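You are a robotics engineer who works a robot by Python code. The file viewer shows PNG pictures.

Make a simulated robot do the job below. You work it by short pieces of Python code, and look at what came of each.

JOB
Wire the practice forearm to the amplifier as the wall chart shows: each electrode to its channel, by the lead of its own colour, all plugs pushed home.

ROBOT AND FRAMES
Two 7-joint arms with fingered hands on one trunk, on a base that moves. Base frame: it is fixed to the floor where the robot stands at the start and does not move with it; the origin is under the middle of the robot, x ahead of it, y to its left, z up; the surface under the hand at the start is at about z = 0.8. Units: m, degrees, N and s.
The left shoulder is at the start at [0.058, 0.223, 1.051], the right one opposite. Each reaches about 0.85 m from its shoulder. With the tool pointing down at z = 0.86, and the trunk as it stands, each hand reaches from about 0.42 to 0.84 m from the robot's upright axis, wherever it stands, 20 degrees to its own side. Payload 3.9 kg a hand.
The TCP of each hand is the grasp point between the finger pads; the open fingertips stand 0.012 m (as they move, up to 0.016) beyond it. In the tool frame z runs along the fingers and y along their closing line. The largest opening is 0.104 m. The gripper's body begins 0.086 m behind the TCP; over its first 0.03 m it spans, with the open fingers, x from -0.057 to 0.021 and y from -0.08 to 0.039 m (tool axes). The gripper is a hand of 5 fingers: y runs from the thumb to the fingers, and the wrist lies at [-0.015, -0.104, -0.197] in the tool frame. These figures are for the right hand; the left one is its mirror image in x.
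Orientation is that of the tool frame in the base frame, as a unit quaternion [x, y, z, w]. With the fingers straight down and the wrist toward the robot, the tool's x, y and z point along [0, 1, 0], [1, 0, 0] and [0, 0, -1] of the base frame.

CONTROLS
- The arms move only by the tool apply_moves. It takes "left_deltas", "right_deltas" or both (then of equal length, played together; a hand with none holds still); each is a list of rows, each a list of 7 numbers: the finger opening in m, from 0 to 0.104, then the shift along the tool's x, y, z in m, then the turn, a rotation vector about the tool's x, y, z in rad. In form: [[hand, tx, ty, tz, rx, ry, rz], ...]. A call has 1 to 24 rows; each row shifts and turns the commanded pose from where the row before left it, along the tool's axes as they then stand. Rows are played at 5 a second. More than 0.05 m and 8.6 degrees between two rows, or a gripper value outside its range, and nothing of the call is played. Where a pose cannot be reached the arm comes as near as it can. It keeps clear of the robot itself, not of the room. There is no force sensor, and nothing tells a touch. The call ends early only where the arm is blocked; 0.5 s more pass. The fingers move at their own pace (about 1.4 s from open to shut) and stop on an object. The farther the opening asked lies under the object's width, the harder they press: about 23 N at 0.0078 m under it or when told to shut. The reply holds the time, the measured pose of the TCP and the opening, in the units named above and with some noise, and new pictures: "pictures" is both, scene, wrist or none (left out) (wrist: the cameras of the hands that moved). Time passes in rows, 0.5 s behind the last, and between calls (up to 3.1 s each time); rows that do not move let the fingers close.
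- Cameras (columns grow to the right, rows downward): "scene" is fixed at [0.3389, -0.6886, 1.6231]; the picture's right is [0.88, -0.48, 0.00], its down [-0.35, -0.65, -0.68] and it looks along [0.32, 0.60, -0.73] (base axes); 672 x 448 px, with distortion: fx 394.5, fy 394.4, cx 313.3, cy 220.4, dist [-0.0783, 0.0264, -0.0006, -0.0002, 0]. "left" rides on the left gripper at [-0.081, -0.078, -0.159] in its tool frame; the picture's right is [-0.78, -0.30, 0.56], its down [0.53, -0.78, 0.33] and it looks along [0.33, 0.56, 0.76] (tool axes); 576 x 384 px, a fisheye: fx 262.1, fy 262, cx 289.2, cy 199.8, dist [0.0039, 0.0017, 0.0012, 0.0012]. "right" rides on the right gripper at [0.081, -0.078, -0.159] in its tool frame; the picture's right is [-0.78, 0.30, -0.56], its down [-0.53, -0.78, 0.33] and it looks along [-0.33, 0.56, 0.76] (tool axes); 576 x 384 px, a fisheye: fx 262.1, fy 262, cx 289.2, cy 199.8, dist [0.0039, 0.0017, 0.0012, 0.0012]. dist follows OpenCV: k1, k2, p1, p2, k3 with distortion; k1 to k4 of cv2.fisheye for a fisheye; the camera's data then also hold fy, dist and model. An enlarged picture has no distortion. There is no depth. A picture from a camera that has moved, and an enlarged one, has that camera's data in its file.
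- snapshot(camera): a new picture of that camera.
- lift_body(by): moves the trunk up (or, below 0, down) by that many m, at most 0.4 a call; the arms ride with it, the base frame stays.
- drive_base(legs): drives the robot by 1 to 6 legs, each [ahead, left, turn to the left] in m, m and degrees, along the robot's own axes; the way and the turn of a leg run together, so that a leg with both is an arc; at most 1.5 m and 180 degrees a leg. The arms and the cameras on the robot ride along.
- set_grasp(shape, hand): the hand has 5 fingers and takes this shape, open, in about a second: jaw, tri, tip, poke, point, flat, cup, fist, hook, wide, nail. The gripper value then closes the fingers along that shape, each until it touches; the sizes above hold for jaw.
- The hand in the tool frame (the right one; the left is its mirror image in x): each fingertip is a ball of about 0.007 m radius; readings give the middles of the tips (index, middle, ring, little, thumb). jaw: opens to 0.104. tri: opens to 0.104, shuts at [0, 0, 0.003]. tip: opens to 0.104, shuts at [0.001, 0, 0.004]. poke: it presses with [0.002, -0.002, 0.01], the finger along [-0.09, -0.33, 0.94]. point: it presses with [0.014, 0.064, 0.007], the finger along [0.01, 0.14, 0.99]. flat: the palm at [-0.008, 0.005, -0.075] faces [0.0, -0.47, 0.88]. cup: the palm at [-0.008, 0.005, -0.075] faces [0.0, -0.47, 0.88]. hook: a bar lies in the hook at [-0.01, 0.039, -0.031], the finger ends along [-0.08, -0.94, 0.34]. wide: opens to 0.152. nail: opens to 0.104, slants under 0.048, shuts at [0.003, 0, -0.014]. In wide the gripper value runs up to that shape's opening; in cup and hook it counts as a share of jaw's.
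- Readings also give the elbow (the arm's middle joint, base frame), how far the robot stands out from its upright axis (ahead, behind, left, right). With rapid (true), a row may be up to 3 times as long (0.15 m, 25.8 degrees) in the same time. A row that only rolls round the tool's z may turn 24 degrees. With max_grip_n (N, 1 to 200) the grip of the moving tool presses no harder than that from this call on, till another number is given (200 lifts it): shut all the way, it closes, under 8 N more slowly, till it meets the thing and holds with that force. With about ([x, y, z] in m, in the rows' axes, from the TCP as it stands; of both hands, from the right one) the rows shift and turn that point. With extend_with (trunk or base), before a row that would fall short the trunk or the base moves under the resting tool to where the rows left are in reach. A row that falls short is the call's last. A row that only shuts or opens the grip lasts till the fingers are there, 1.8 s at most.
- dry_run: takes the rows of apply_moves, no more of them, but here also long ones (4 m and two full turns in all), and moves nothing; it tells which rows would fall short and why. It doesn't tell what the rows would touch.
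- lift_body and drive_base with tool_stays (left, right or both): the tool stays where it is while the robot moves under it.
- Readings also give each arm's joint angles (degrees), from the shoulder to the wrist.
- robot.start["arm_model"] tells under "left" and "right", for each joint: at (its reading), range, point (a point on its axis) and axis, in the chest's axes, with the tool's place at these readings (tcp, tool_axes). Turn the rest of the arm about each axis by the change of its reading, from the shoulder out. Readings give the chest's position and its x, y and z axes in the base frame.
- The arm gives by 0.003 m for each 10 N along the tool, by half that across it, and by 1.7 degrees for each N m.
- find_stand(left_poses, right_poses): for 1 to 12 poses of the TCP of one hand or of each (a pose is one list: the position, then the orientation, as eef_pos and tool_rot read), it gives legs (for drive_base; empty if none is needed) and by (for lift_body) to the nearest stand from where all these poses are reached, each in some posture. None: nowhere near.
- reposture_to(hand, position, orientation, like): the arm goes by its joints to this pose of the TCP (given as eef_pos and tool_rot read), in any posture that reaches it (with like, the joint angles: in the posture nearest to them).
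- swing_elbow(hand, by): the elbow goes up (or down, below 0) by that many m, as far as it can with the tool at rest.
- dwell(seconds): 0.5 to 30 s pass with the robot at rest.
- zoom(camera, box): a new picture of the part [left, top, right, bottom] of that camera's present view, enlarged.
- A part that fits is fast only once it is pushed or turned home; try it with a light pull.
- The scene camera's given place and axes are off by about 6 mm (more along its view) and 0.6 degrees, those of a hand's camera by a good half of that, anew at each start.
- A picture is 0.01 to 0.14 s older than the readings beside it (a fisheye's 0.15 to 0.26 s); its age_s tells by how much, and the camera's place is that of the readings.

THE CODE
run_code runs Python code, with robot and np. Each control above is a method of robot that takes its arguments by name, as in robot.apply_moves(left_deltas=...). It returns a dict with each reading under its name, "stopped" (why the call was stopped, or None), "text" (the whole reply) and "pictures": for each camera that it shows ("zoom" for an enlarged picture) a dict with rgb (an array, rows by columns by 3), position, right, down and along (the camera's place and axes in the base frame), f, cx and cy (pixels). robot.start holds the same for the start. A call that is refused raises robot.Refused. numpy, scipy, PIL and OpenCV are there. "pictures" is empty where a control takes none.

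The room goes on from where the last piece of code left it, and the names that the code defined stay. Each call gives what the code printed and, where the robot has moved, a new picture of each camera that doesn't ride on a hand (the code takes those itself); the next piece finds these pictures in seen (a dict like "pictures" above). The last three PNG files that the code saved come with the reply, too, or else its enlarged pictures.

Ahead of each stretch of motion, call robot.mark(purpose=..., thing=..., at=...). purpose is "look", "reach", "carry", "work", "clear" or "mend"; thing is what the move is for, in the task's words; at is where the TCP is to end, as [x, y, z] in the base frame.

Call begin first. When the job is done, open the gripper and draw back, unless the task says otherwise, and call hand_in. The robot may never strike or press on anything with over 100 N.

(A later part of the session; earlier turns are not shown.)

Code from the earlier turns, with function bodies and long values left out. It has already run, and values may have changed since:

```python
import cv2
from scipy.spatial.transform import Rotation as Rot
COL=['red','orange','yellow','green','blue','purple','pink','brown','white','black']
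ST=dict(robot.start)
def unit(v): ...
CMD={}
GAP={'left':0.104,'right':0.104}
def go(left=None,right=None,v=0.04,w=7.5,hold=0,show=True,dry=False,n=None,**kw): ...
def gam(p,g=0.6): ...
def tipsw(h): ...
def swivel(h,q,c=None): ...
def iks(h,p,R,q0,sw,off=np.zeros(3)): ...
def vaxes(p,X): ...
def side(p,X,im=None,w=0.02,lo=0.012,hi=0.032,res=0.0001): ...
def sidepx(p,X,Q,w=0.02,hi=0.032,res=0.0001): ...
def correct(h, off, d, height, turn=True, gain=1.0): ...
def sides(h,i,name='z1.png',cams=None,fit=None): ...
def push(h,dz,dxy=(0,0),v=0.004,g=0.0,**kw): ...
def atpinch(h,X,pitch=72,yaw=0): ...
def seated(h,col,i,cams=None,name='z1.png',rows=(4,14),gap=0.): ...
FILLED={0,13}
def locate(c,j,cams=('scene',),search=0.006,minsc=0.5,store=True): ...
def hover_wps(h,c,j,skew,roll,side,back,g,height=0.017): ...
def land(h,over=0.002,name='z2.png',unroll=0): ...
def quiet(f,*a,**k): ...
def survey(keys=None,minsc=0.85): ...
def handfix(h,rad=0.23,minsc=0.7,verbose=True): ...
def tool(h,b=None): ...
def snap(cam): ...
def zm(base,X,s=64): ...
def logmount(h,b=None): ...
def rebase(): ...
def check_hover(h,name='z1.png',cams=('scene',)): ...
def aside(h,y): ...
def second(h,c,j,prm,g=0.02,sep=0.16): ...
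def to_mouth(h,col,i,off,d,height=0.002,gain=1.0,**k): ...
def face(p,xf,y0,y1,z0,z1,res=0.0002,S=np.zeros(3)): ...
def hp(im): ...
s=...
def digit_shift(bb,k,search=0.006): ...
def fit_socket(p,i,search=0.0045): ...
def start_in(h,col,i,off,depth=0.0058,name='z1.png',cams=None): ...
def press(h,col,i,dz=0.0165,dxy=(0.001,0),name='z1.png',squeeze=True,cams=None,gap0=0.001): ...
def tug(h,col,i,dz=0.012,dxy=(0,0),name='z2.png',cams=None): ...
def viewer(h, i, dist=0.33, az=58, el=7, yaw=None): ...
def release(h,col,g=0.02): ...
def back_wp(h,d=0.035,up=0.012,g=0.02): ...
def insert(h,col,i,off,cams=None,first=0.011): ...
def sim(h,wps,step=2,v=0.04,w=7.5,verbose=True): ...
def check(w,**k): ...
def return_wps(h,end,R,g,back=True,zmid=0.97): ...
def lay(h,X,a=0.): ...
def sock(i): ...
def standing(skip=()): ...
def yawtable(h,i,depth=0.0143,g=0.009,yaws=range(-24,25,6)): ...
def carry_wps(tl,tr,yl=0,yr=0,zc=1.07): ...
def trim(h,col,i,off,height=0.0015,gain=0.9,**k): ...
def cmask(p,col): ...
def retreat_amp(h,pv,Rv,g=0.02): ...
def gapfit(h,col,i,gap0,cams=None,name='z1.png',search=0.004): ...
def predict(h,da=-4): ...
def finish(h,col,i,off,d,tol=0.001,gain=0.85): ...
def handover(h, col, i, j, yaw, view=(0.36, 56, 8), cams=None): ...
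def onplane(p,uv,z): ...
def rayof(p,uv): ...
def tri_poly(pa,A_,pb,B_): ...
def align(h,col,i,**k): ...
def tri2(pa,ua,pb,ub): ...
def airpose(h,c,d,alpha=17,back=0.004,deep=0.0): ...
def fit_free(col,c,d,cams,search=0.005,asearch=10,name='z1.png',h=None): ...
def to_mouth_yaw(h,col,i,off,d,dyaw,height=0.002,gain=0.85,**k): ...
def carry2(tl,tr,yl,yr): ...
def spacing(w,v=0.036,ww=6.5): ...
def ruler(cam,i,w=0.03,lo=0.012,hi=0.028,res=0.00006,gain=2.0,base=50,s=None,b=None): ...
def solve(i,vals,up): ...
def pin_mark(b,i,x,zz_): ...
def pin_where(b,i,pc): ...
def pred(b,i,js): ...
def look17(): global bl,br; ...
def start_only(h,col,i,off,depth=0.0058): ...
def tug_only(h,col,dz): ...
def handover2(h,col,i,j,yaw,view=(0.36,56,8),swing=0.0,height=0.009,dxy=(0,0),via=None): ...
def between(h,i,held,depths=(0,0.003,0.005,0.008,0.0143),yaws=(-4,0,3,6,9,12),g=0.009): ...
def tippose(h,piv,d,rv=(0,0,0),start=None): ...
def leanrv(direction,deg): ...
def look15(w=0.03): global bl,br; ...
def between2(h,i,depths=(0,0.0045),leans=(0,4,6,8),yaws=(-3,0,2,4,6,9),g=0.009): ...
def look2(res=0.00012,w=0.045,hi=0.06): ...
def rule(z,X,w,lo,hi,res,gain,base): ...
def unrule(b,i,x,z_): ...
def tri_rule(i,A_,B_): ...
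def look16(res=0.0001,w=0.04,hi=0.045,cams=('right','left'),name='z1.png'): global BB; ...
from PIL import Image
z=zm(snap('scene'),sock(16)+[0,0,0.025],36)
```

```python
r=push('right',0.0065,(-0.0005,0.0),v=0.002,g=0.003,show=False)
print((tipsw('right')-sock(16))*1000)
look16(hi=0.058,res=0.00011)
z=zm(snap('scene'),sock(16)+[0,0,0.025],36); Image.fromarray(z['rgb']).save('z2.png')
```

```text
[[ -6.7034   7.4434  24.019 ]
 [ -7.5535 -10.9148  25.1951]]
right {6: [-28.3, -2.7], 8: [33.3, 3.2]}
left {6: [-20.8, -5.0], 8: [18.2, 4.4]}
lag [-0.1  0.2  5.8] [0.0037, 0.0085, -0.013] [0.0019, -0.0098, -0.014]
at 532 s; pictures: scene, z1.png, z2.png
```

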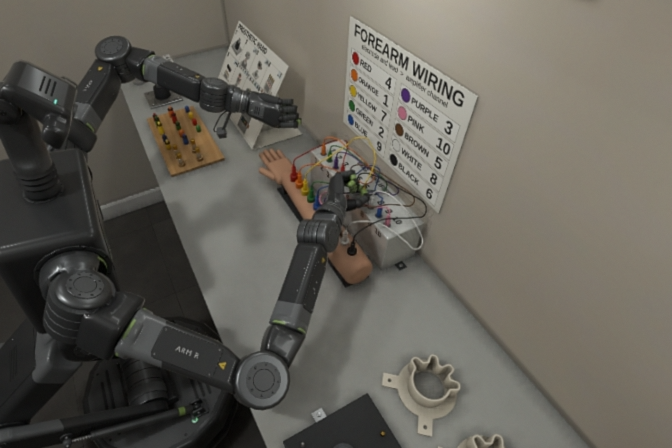

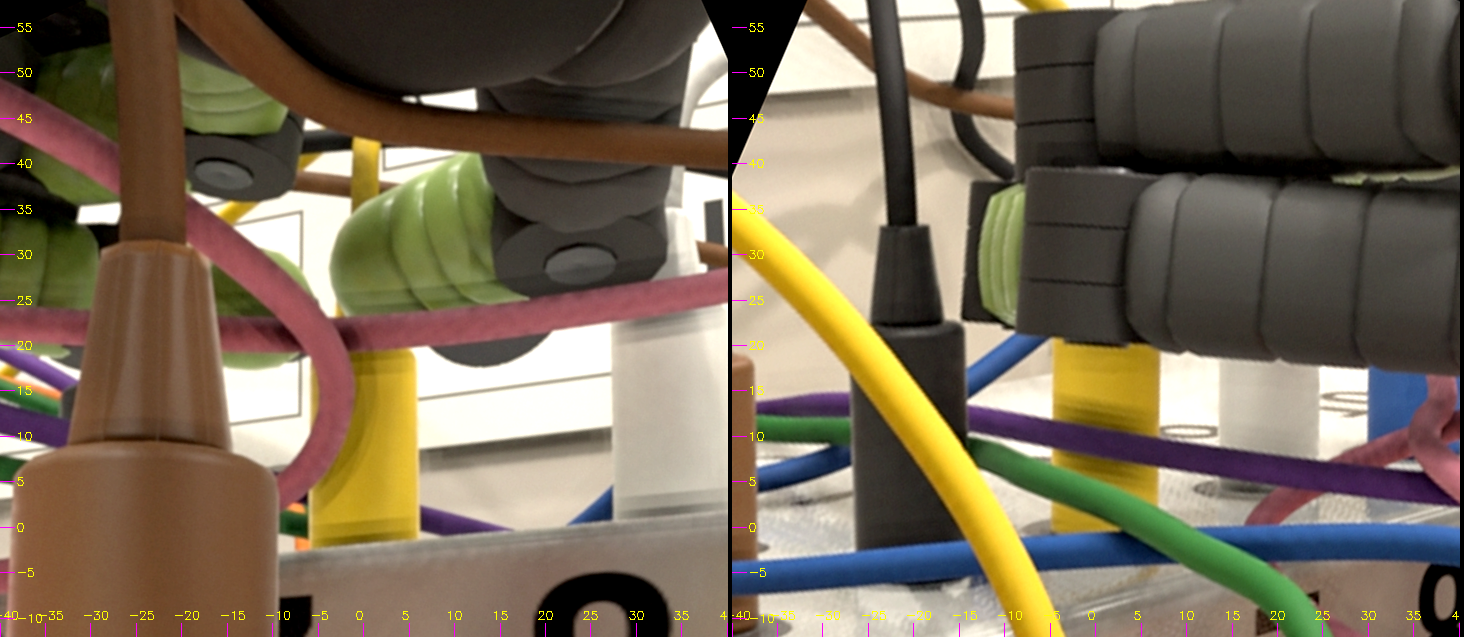

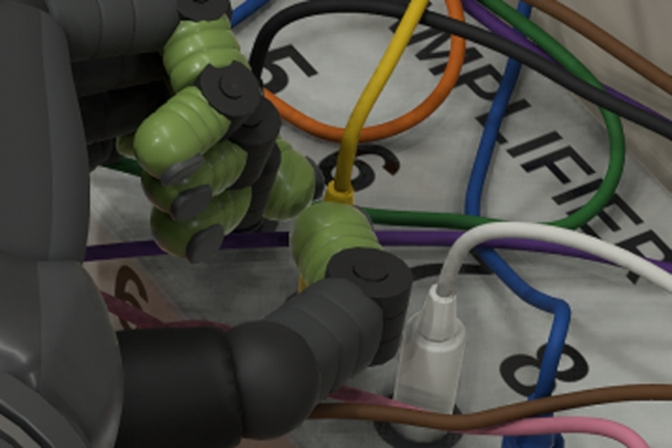

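```python
r=push('right',0.0045,(0,0.0),v=0.002,g=0.003,show=False)
print((tipsw('right')-sock(16))*1000)
look16(hi=0.058,res=0.00011)
z=zm(snap('scene'),sock(16)+[0,0,0.025],36); Image.fromarray(z['rgb']).save('z2.png')
```

```text
[[ -6.6578   7.311   20.6401]
 [ -7.5298 -11.2693  22.3023]]
right {6: [-28.3, -3.0], 8: [33.3, 3.5]}
left {6: [-20.8, -5.0], 8: [18.2, 4.4]}
lag [ 0.1 -0.3 10.3] [0.0037, 0.0085, -0.013] [0.0014, -0.01, -0.0141]
at 533 s; pictures: scene, z1.png, z2.png
```

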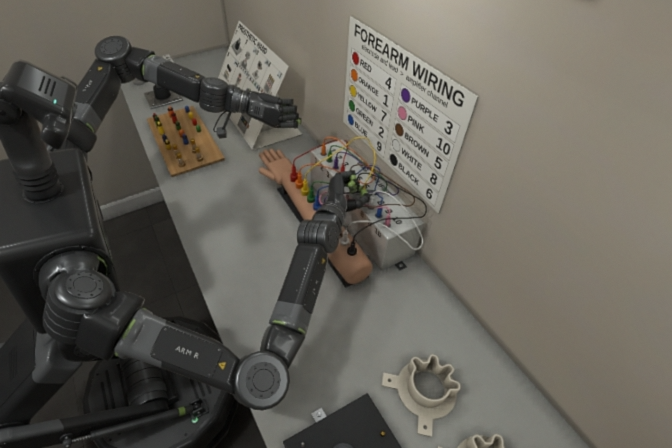

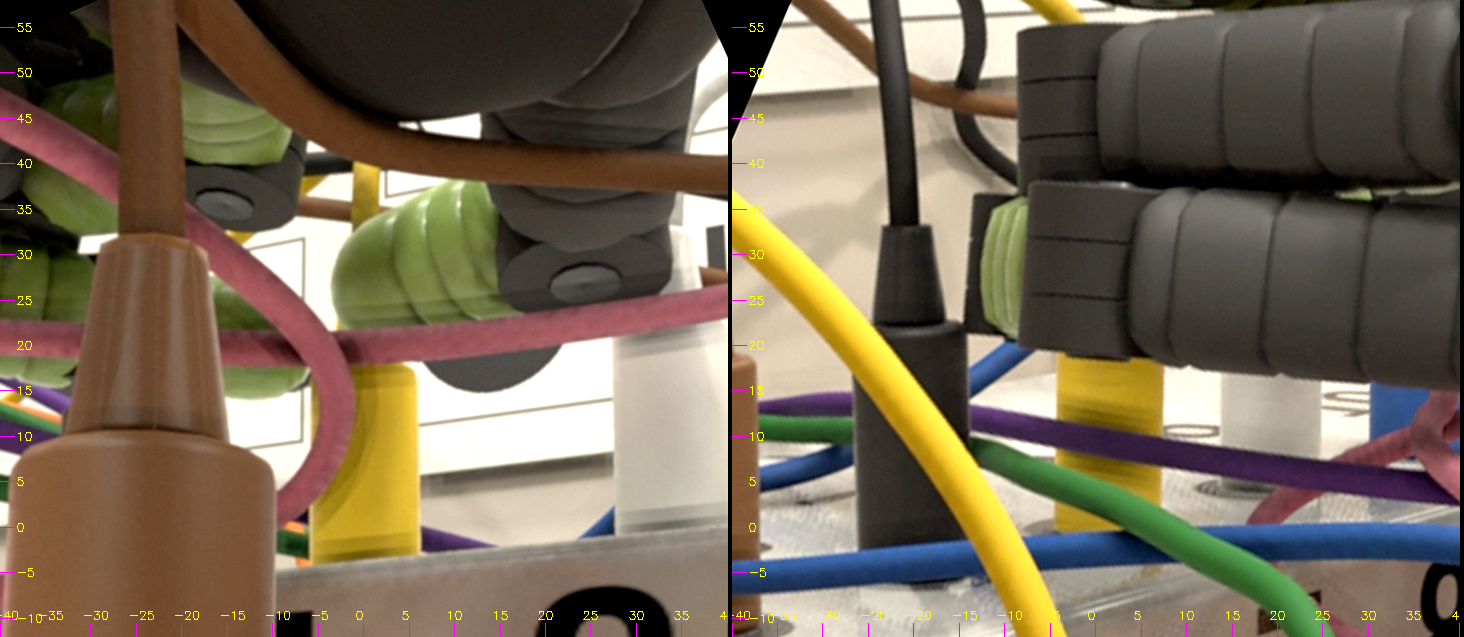

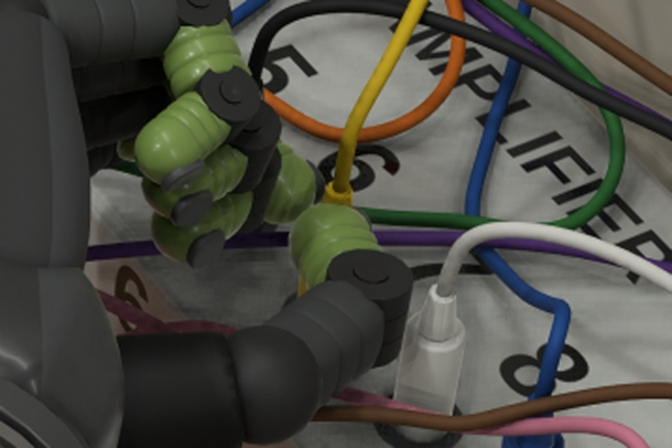

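```python
def pj(z,X):
    d=np.array(X)-z['position']; a=d@z['along']; return np.array([z['cx']+z['f']*(d@z['right'])/a, z['cy']+z['f']*(d@z['down'])/a])
for i in (15,16,17):
    print(i,[np.round(pj(z,sock(i)+[0,0,h]),1).tolist() for h in (0,0.026,0.036,0.037)])
b=BB['left']; zz=zm(b,sock(16)+[0,0,0.005],32); Image.fromarray(zz['rgb']).save('z3.png')
```

```text
15 [[235.4, 213.0], [245.8, 119.6], [249.9, 82.8], [250.3, 79.0]]
16 [[325.7, 313.9], [338.0, 220.6], [342.9, 183.7], [343.4, 180.0]]
17 [[419.6, 419.0], [434.2, 325.8], [439.9, 289.0], [440.5, 285.3]]
at 533 s; pictures: z3.png
```

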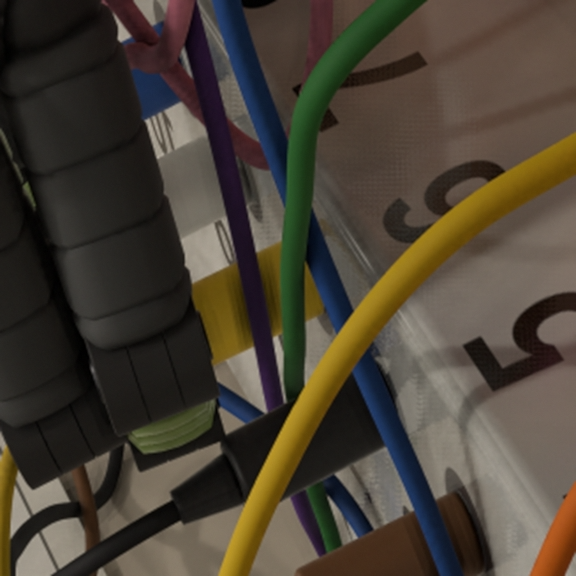

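```python
robot.mark(purpose='work',thing='light pull on the yellow plug in channel 7',at=[0.792,-0.121,0.968])
p,R=CMD['right']
r=go(right=[(p+[0.001,0,0.011],R,0.003),(p+[0.004,0,0.0135],R,0.003),(p+[0.004,0,0.019],R,0.003)],v=0.003,show=False)
print((tipsw('right')-sock(16))*1000)
look16(hi=0.058,res=0.00011)
z=zm(snap('scene'),sock(16)+[0,0,0.025],36); Image.fromarray(z['rgb']).save('z2.png')
```

```text
[[-2.7324  7.4245 37.188 ]
 [-5.8532 -9.6194 35.9281]]
right {6: [-28.0, -1.7], 8: [33.4, 2.0]}
left {6: [-20.8, -5.1], 8: [18.2, 4.4]}
lag [-0.2  0.1  0.2] [0.0037, 0.0085, -0.013] [0.0047, -0.0086, -0.0159]
at 535 s; pictures: scene, z1.png, z2.png
```

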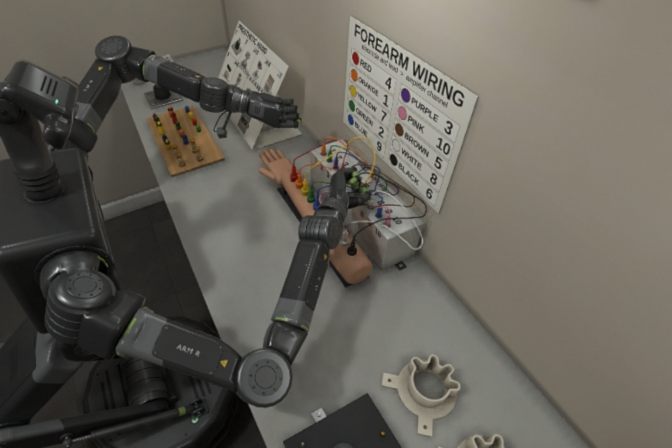

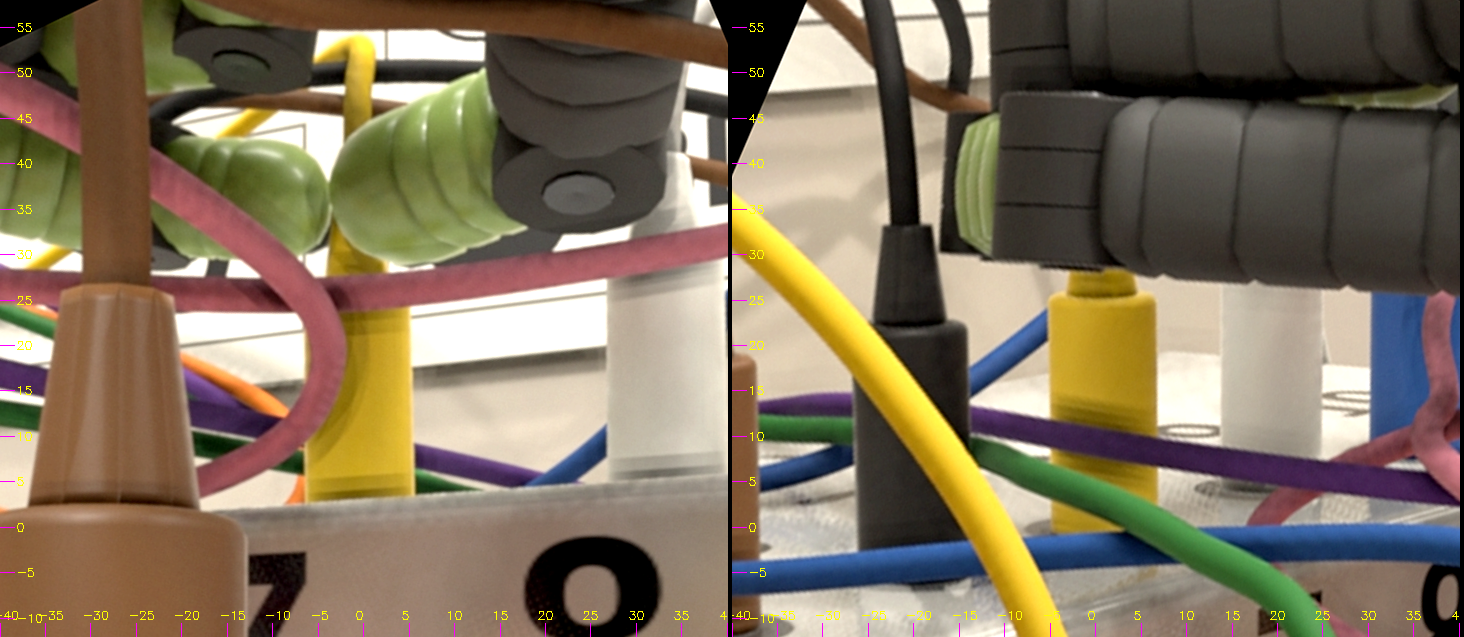

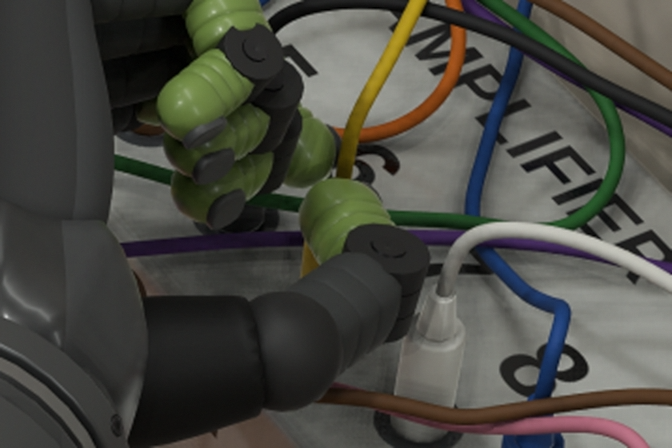

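```python
FILLED.add(16)
s=snap('scene'); z=zm(s,sock(16)+[-0.04,0,0.02],130); Image.fromarray(gam(z['rgb']) if callable(gam) else z['rgb']).save('z1.png')
b=snap('left'); zz=zm(b,sock(16)+[-0.05,0,0.02],150); Image.fromarray(zz['rgb']).save('z2.png')
b=snap('right'); Image.fromarray(b['rgb']).resize((1152,768)).save('z3.png')
print(ST['left_elbow'] if 'left_elbow' in ST else [k for k in ST])
```

```text
Traceback (most recent call last):
  File "code270", line 2, in <module>
    s=snap('scene'); z=zm(s,sock(16)+[-0.04,0,0.02],130); Image.fromarray(gam(z['rgb']) if callable(gam) else z['rgb']).save('z1.png')
                                                                          ~~~^^^^^^^^^^
  File "code30", line 13, in gam
    def gam(p,g=0.6): return (255*(np.asarray(p['rgb'])/255.)**g).astype(np.uint8)
                                              ~^^^^^^^
IndexError: only integers, slices (`:`), ellipsis (`...`), numpy.newaxis (`None`) and integer or boolean arrays are valid indices
at 535 s; pictures: 2880_zoom.png
```

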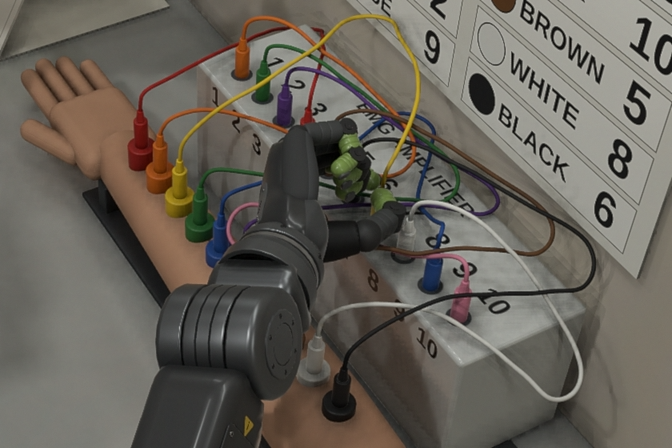

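```python
b=snap('left'); zz=zm(b,sock(16)+[-0.05,0,0.02],110); Image.fromarray(gam(zz,0.75)).save('z2.png')
b=snap('right'); Image.fromarray(gam(b,0.8)).resize((1152,768)).save('z3.png')
print([k for k in ST]); print(CMD, GAP)
for h in ('left','right'): print(ST[h+'_joint angles'], ST.get(h+'_elbow'))
```

```text
['stopped', 'text', 'time', 'left_eef_pos', 'left_tool_rot', 'left_finger_gap', 'left_shape', 'left_fingertips', 'left_joint angles', 'left_elbow', 'right_eef_pos', 'right_tool_rot', 'right_finger_gap', 'right_shape', 'right_fingertips', 'right_joint angles', 'right_elbow', 'trunk travel left (down, up)', 'robot x, y, heading', 'stands out', 'chest position', 'chest axes', 'pictures', 'arm_model', "left joints allow a turn about the tool's z of", "right joints allow a turn about the tool's z of"]
{'left': (array([0.7389, 0.1538, 1.0292]), array([[ 0.306 ,  0.1392,  0.9418],
       [ 0.043 , -0.9903,  0.1324],
       [ 0.9511,  0.    , -0.309 ]])), 'right': (array([ 0.7938, -0.1211,  0.9684]), array([[-0.142 ,  0.0056,  0.9898],
       [ 0.0393,  0.9992, -0.0001],
       [-0.9891,  0.0388, -0.1421]]))} {'left': 0.02, 'right': 0.003}
[125.7, 48.9, -114.3, 109.2, 29.2, -25.3, 1.9] [0.3564, 0.4698, 1.1493]
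[69.7, 41.3, -55.5, 95.2, 48.2, -21.1, -63.4] [0.3722, -0.4186, 0.9394]
at 535 s; pictures: z2.png, z3.png
```

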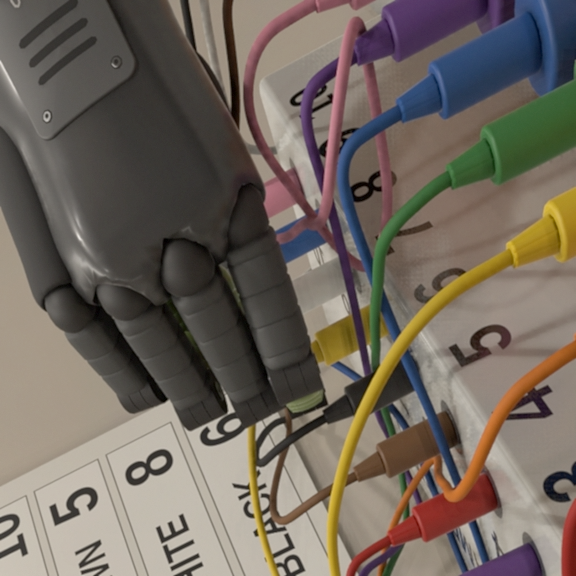

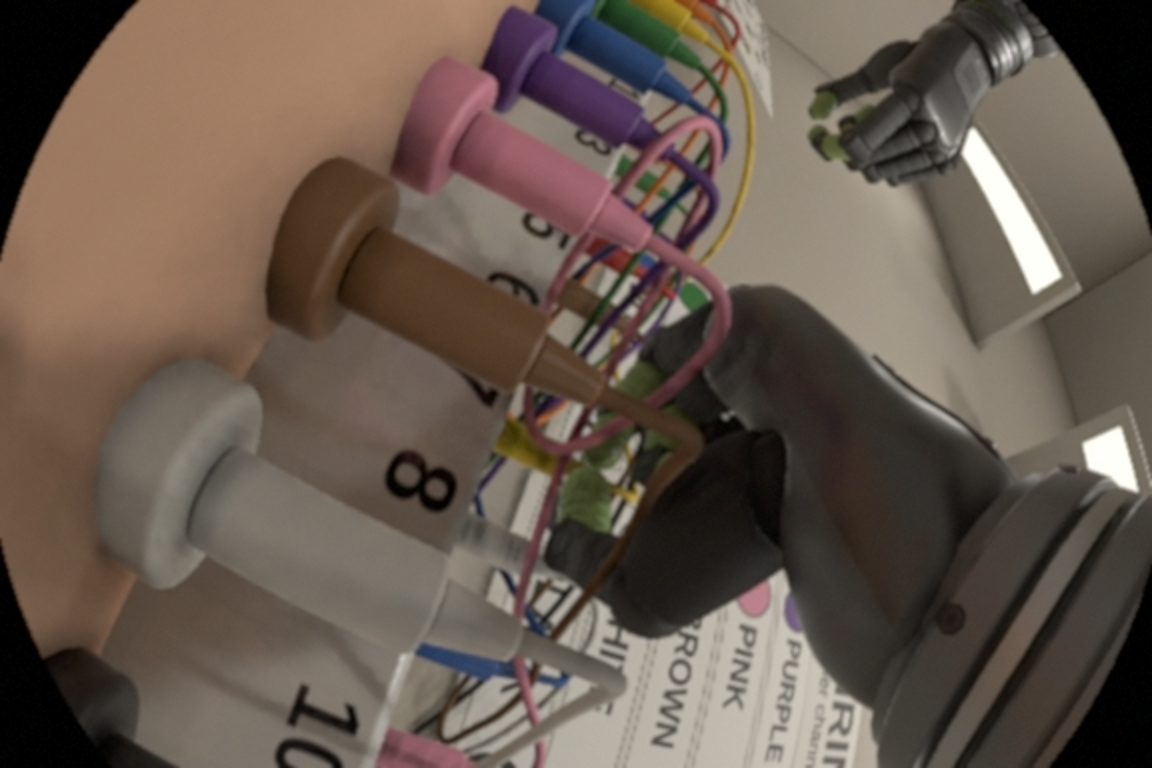

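```python
p,R=CMD['right']; zf=unit([R[0,2],R[1,2],0])
a=p-0.022*zf+[0,0,0.010]; b_=p-0.06*zf; b_[2]=1.005
Rr=Rot.from_euler('z',10,degrees=True).as_matrix()@R
wr=[(a,R,0.014,0.012),(b_,R,0.02,0.025),(np.array([0.685,-0.16,1.03]),R,0.05),(np.array([0.62,-0.25,1.05]),Rr,0.08)]
pl_,Rl=CMD['left']
wl=[(np.array([0.70,0.175,1.05]),Rl,0.04),(np.array([0.63,0.21,1.07]),Rl,0.08)]
W={'left':wl,'right':wr}
check(W)
```

```text
left end q [ 146.   68. -124.  129.   47.  -28.  -13.] j6 max -25 j5 33..47 j7 -13..-1 max err mm 0.0 lowest elbow [0.25 0.53 1.15] max step 6
right end q [  43.   79.  -21.  120.  121.  -24. -114.] j6 max -19 j5 43..121 j7 -114..-52 max err mm 0.0 lowest elbow [ 0.36 -0.43  0.93] max step 30
10 rows; ['every row is in reach']
at 535 s; pictures: scene
```

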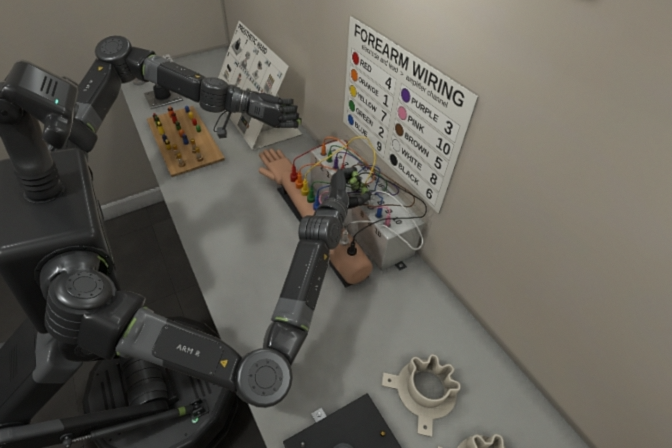

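```python
def Rz(d): return Rot.from_euler('z',d,degrees=True).as_matrix()
def Ry(d): return Rot.from_euler('y',d,degrees=True).as_matrix()
for end,yaw,pit in (((0.60,-0.17,1.01),10,5),((0.60,-0.17,1.01),25,10),((0.58,-0.2,1.01),25,15),((0.63,-0.38,1.01),10,5),((0.62,-0.40,1.0),15,10),((0.58,-0.14,1.0),30,10)):
    Rr=Rz(yaw)@Ry(pit)@R
    mid=np.array([0.685,-0.125+(end[1]+0.125)*0.2,1.015])
    wr=[(a,R,0.014,0.012),(b_,R,0.02,0.025),(mid,Rz(yaw*0.3)@Ry(pit*0.3)@R,0.05),(np.array(end),Rr,0.08)]
    print(end,yaw,pit); o=sim('right',wr)
    h=Rr@np.array([0,0,-0.05])+end
    print('  scene px tcp',np.round(pj(s,np.array(end))),'hand',np.round(pj(s,h)),'elbow',np.round(o[-1,8:11],2))
print([np.round(pj(s,sock(i))).tolist() for i in (0,5,9,19)])
```

```text
(0.6, -0.17, 1.01) 10 5
right end q [ 64.  75. -49. 130.  76. -21. -68.] j6 max -21 j5 43..76 j7 -68..-54 max err mm 0.0 lowest elbow [ 0.36 -0.43  0.93] max step 14
  scene px tcp [308. 214.] hand [289. 221.] elbow [ 0.23 -0.53  1.01]
(0.6, -0.17, 1.01) 25 10
right end q [  58.   69.  -35.  118.  119.  -39. -110.] j6 max -22 j5 43..119 j7 -110..-55 max err mm 0.0 lowest elbow [ 0.36 -0.43  0.93] max step 19
  scene px tcp [308. 214.] hand [294. 223.] elbow [ 0.25 -0.52  0.98]
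(0.58, -0.2, 1.01) 25 15
right end q [  56.   75.  -33.  118.  126.  -44. -111.] j6 max -22 j5 43..126 j7 -111..-55 max err mm 0.0 lowest elbow [ 0.36 -0.43  0.93] max step 19
  scene px tcp [306. 227.] hand [292. 234.] elbow [ 0.22 -0.53  1.  ]
(0.63, -0.38, 1.01) 10 5
right end q [  78.   91.  -66.  100.  164.  -40. -156.] j6 max -19 j5 42..164 j7 -156..-55 max err mm 0.1 lowest elbow [ 0.36 -0.43  0.93] max step 42
  scene px tcp [375. 282.] hand [357. 292.] elbow [ 0.16 -0.54  1.06]
(0.62, -0.4, 1.0) 15 10
right end q [  38.   89.  -24.   92.  159.  -53. -151.] j6 max -22 j5 43..159 j7 -151..-54 max err mm 0.0 lowest elbow [ 0.36 -0.43  0.93] max step 18
  scene px tcp [377. 295.] hand [360. 306.] elbow [ 0.17 -0.54  1.05]
(0.58, -0.14, 1.0) 30 10
right end q [  57.   67.  -36.  121.  120.  -40. -112.] j6 max -22 j5 43..120 j7 -112..-55 max err mm 0.0 lowest elbow [ 0.36 -0.43  0.93] max step 20
  scene px tcp [294. 212.] hand [281. 221.] elbow [ 0.26 -0.51  0.97]
[[294.0, 174.0], [324.0, 213.0], [352.0, 250.0], [387.0, 225.0]]
at 535 s; pictures: none, as the robot has not moved
```

```python
for end,yaw,pit in (((0.63,-0.12,1.13),0,0),((0.63,-0.12,1.12),0,12),((0.61,-0.13,1.12),-5,15),((0.61,-0.13,1.12),5,20)):
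    Rr=Rz(yaw)@Ry(pit)@R
    mid=np.array([0.685,-0.123,1.045])
    wr=[(a,R,0.014,0.012),(b_,R,0.02,0.025),(mid,Rz(yaw*0.3)@Ry(pit*0.3)@R,0.05),(np.array(end),Rr,0.08)]
    print(end,yaw,pit); o=sim('right',wr)
    h=Rr@np.array([0,0,-0.05])+end; c=Rr@np.array([0.081,-0.078,-0.159])+end
    print('  scene px tcp',np.round(pj(s,np.array(end))),'hand',np.round(pj(s,h)),'cam',np.round(pj(s,c)),'elbow',np.round(o[-1,8:11],2))
```

```text
(0.63, -0.12, 1.13) 0 0
right end q [ 80.  51. -41. 128.  51. -53. -44.] j6 max -22 j5 42..51 j7 -63..-44 max err mm 0.0 lowest elbow [ 0.36 -0.43  0.93] max step 6
  scene px tcp [309. 152.] hand [287. 157.] cam [248. 227.] elbow [ 0.35 -0.46  1.  ]
(0.63, -0.12, 1.12) 0 12
right end q [ 86.  49. -42. 123.  63. -61. -43.] j6 max -22 j5 42..63 j7 -63..-43 max err mm 0.0 lowest elbow [ 0.36 -0.43  0.93] max step 7
  scene px tcp [309. 156.] hand [288. 157.] cam [242. 219.] elbow [ 0.37 -0.45  1.02]
(0.61, -0.13, 1.12) -5 15
right end q [ 87.  49. -41. 127.  61. -69. -35.] j6 max -22 j5 42..61 j7 -63..-35 max err mm 0.0 lowest elbow [ 0.36 -0.43  0.93] max step 8
  scene px tcp [303. 162.] hand [280. 160.] cam [226. 218.] elbow [ 0.37 -0.45  1.02]
(0.61, -0.13, 1.12) 5 20
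right end q [ 90.  52. -42. 120.  80. -63. -48.] j6 max -22 j5 43..80 j7 -63..-48 max err mm 0.0 lowest elbow [ 0.36 -0.43  0.93] max step 9
  scene px tcp [303. 162.] hand [283. 161.] cam [238. 221.] elbow [ 0.35 -0.47  1.03]
at 535 s; pictures: none, as the robot has not moved
```

```python
end=np.array([0.60,-0.125,1.12]); Rr=Ry(4)@R
wr=[(a,R,0.014,0.012),(b_,R,0.02,0.025),(np.array([0.68,-0.123,1.045]),Ry(1)@R,0.05),(end,Rr,0.08)]
wl=[(np.array([0.70,0.175,1.04]),Rl,0.04),(np.array([0.63,0.21,1.05]),Rl,0.08)]
W={'left':wl,'right':wr}
check(W)
robot.mark(purpose='clear',thing='both hands away from the wired forearm and amplifier',at=end.tolist())
r=go(**W)
s=snap('scene'); z=zm(s,sock(15)+[-0.04,0,-0.01],130); Image.fromarray(gam(z,0.8)).save('z1.png')
b=snap('left'); zz=zm(b,sock(14)+[-0.05,0,0.0],110); Image.fromarray(gam(zz,0.8)).save('z2.png')
b=snap('right'); Image.fromarray(gam(b,0.8)).resize((1152,768)).save('z3.png')
```

```text
left end q [ 141.   69. -122.  130.   40.  -28.  -10.] j6 max -25 j5 31..40 j7 -10..0 max err mm 0.0 lowest elbow [0.25 0.53 1.14] max step 6
right end q [ 80.  54. -39. 133.  55. -57. -40.] j6 max -22 j5 42..55 j7 -63..-40 max err mm 0.0 lowest elbow [ 0.36 -0.43  0.93] max step 6
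10 rows; ['every row is in reach']
left p [0.6289 0.2104 1.0524] gap 0.0819 elbow z 1.14 q [ 144   68 -124  130   41  -29   -9] | err mm [-1.1  0.4  2.4] deg [ 0.1 -0.1  0. ]
right p [ 0.5993 -0.1267  1.1194] gap 0.0796 elbow z 1.00 q [ 81  54 -38 133  57 -58 -40] | err mm [-0.7 -1.7 -0.6] deg [-0.2  0.  -0.2]
at 538 s; pictures: scene, z1.png, z2.png, z3.png
```

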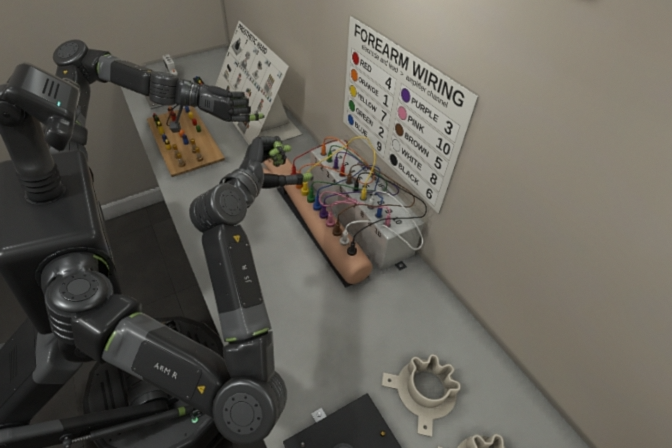

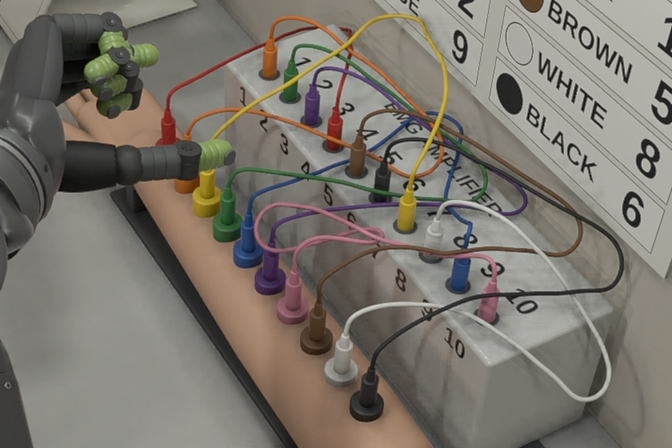

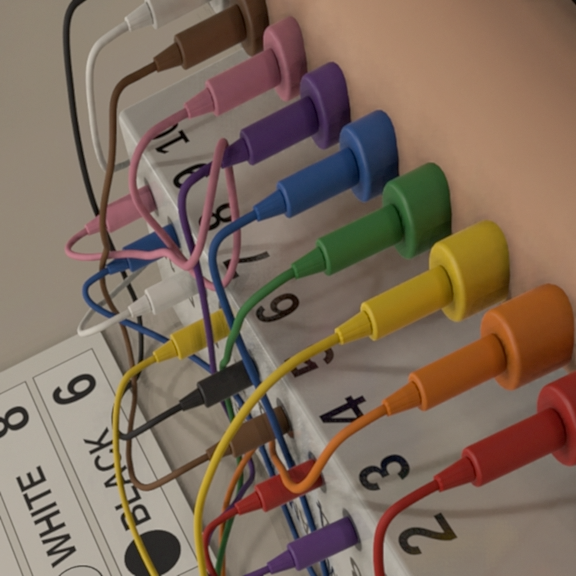

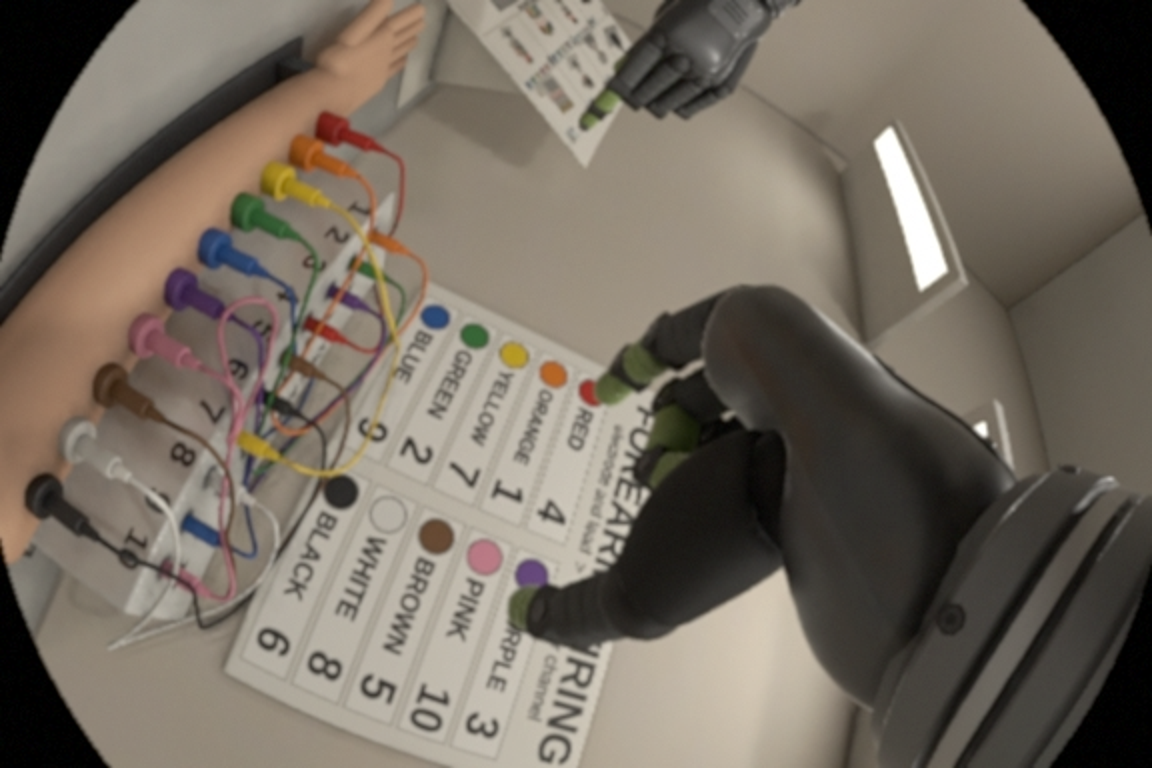

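```python
def tile(b,i,lab):
    X=sock(i); dist=np.linalg.norm(X-b['position']); z=zm(b,X+[0,0,0.017],max(24,int(b['f']*0.07/dist)))
    im=side(z,X,w=0.016,lo=0.012,hi=0.044,res=0.00014)
    im=np.ascontiguousarray((255*(np.asarray(im)/255.)**0.7).astype(np.uint8)); cv2.putText(im,lab,(3,14),0,0.45,(255,0,255),1)
    return im
br=snap('right'); bl=snap('left'); bs=snap('scene')
def sheet(b,idx,name):
    t=[tile(b,i,(COL[i] if i<10 else 'ch%d'%(i-9))) for i in idx]
    rows=[np.hstack(t[k:k+5]) for k in range(0,len(t),5)]
    Image.fromarray(np.vstack(rows)).save(name)
sheet(br,range(10),'z1.png'); sheet(br,range(10,20),'z2.png'); sheet(bs,range(10,20),'z3.png')
```

```text
at 538 s; pictures: z1.png, z2.png, z3.png
```

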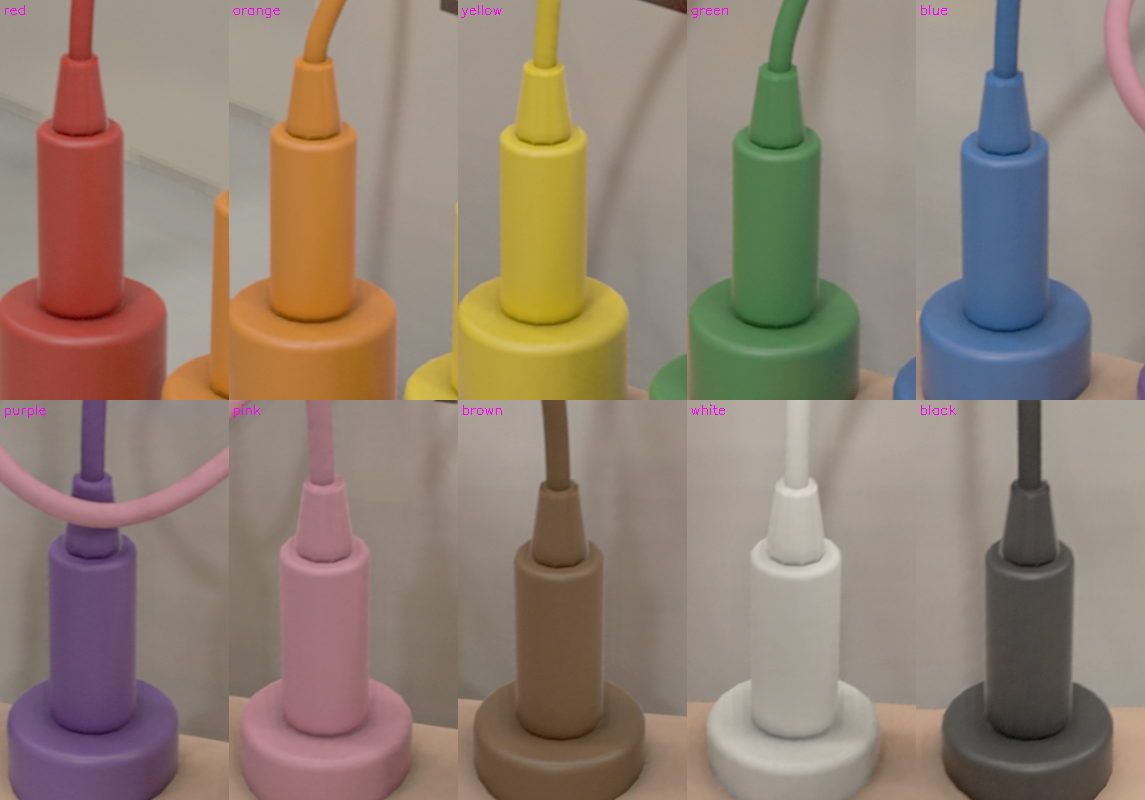

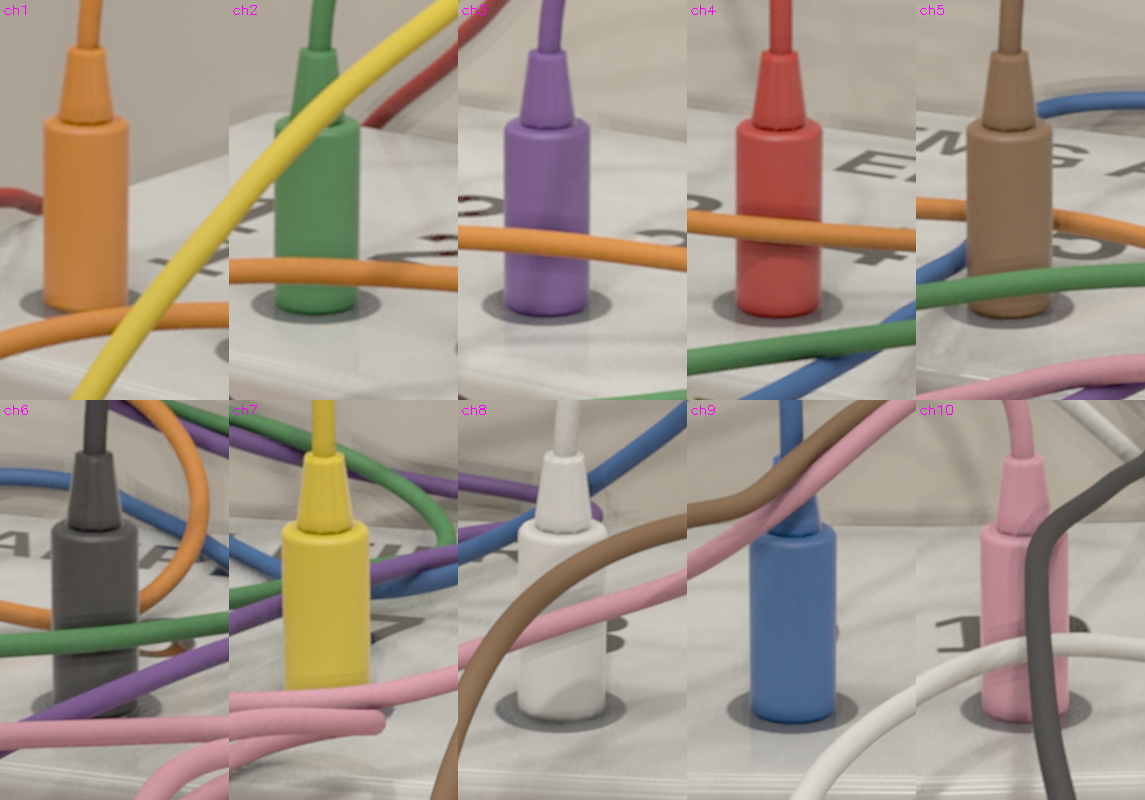

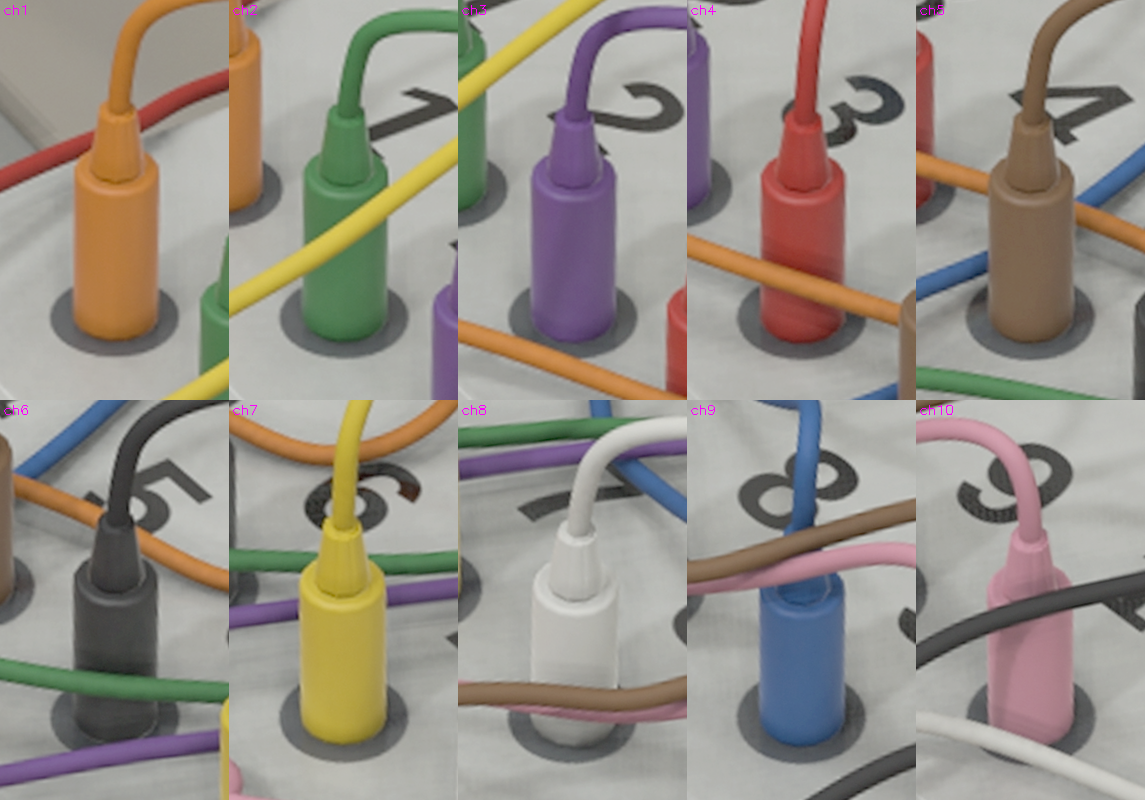

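```python
s0=robot.start['pictures']['scene']['rgb']; s1=snap('scene')['rgb']
Image.fromarray(np.hstack([s0,s1])).resize((2016,672),Image.LANCZOS).save('z1.png')
d=np.abs(s0.astype(int)-s1.astype(int)).max(2); Image.fromarray(np.clip(d*3,0,255).astype(np.uint8)).resize((1344,896)).save('z2.png')
```

```text
at 538 s; pictures: z2.png
```

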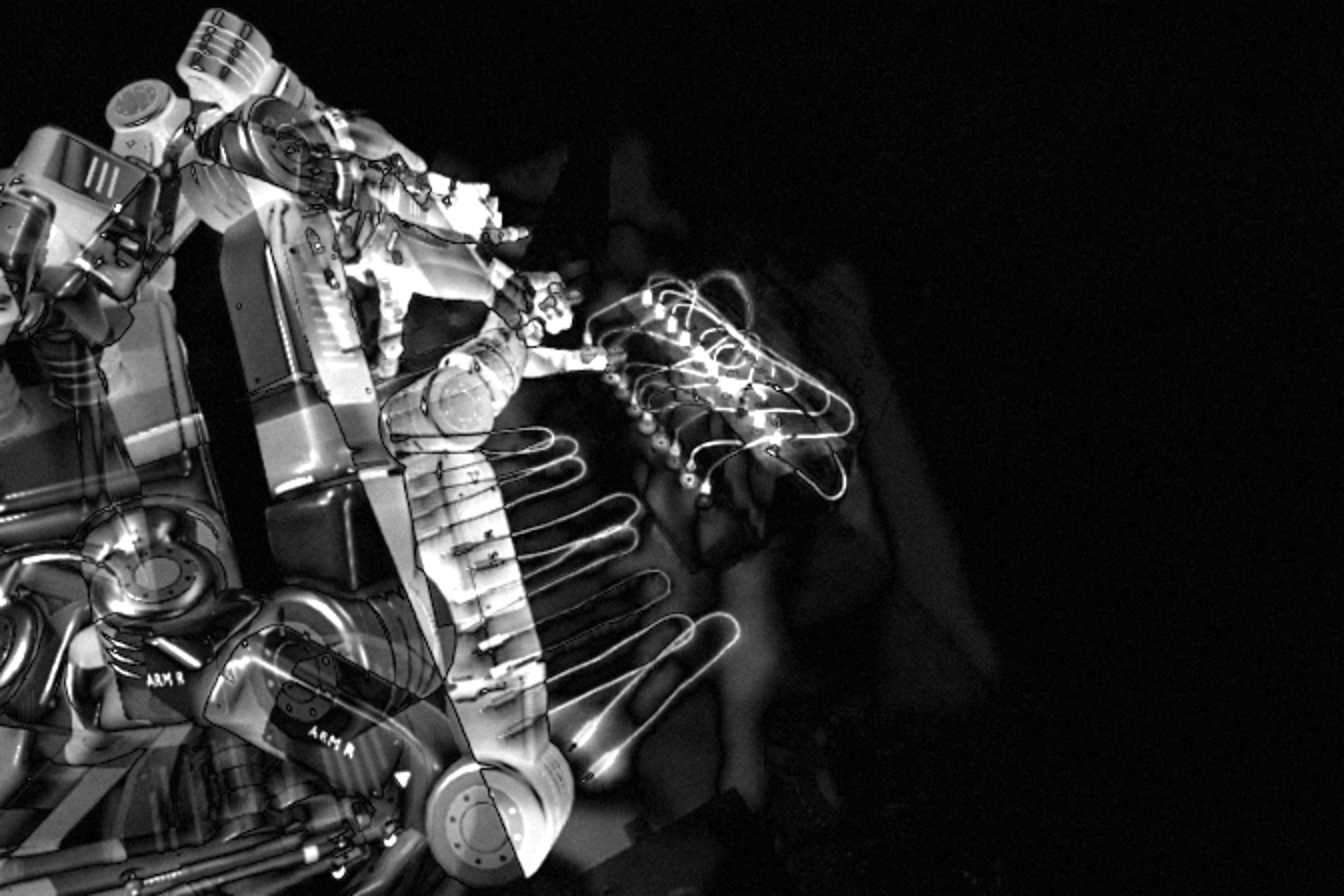

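Request:
hand_in()

```text
Handed in.
```

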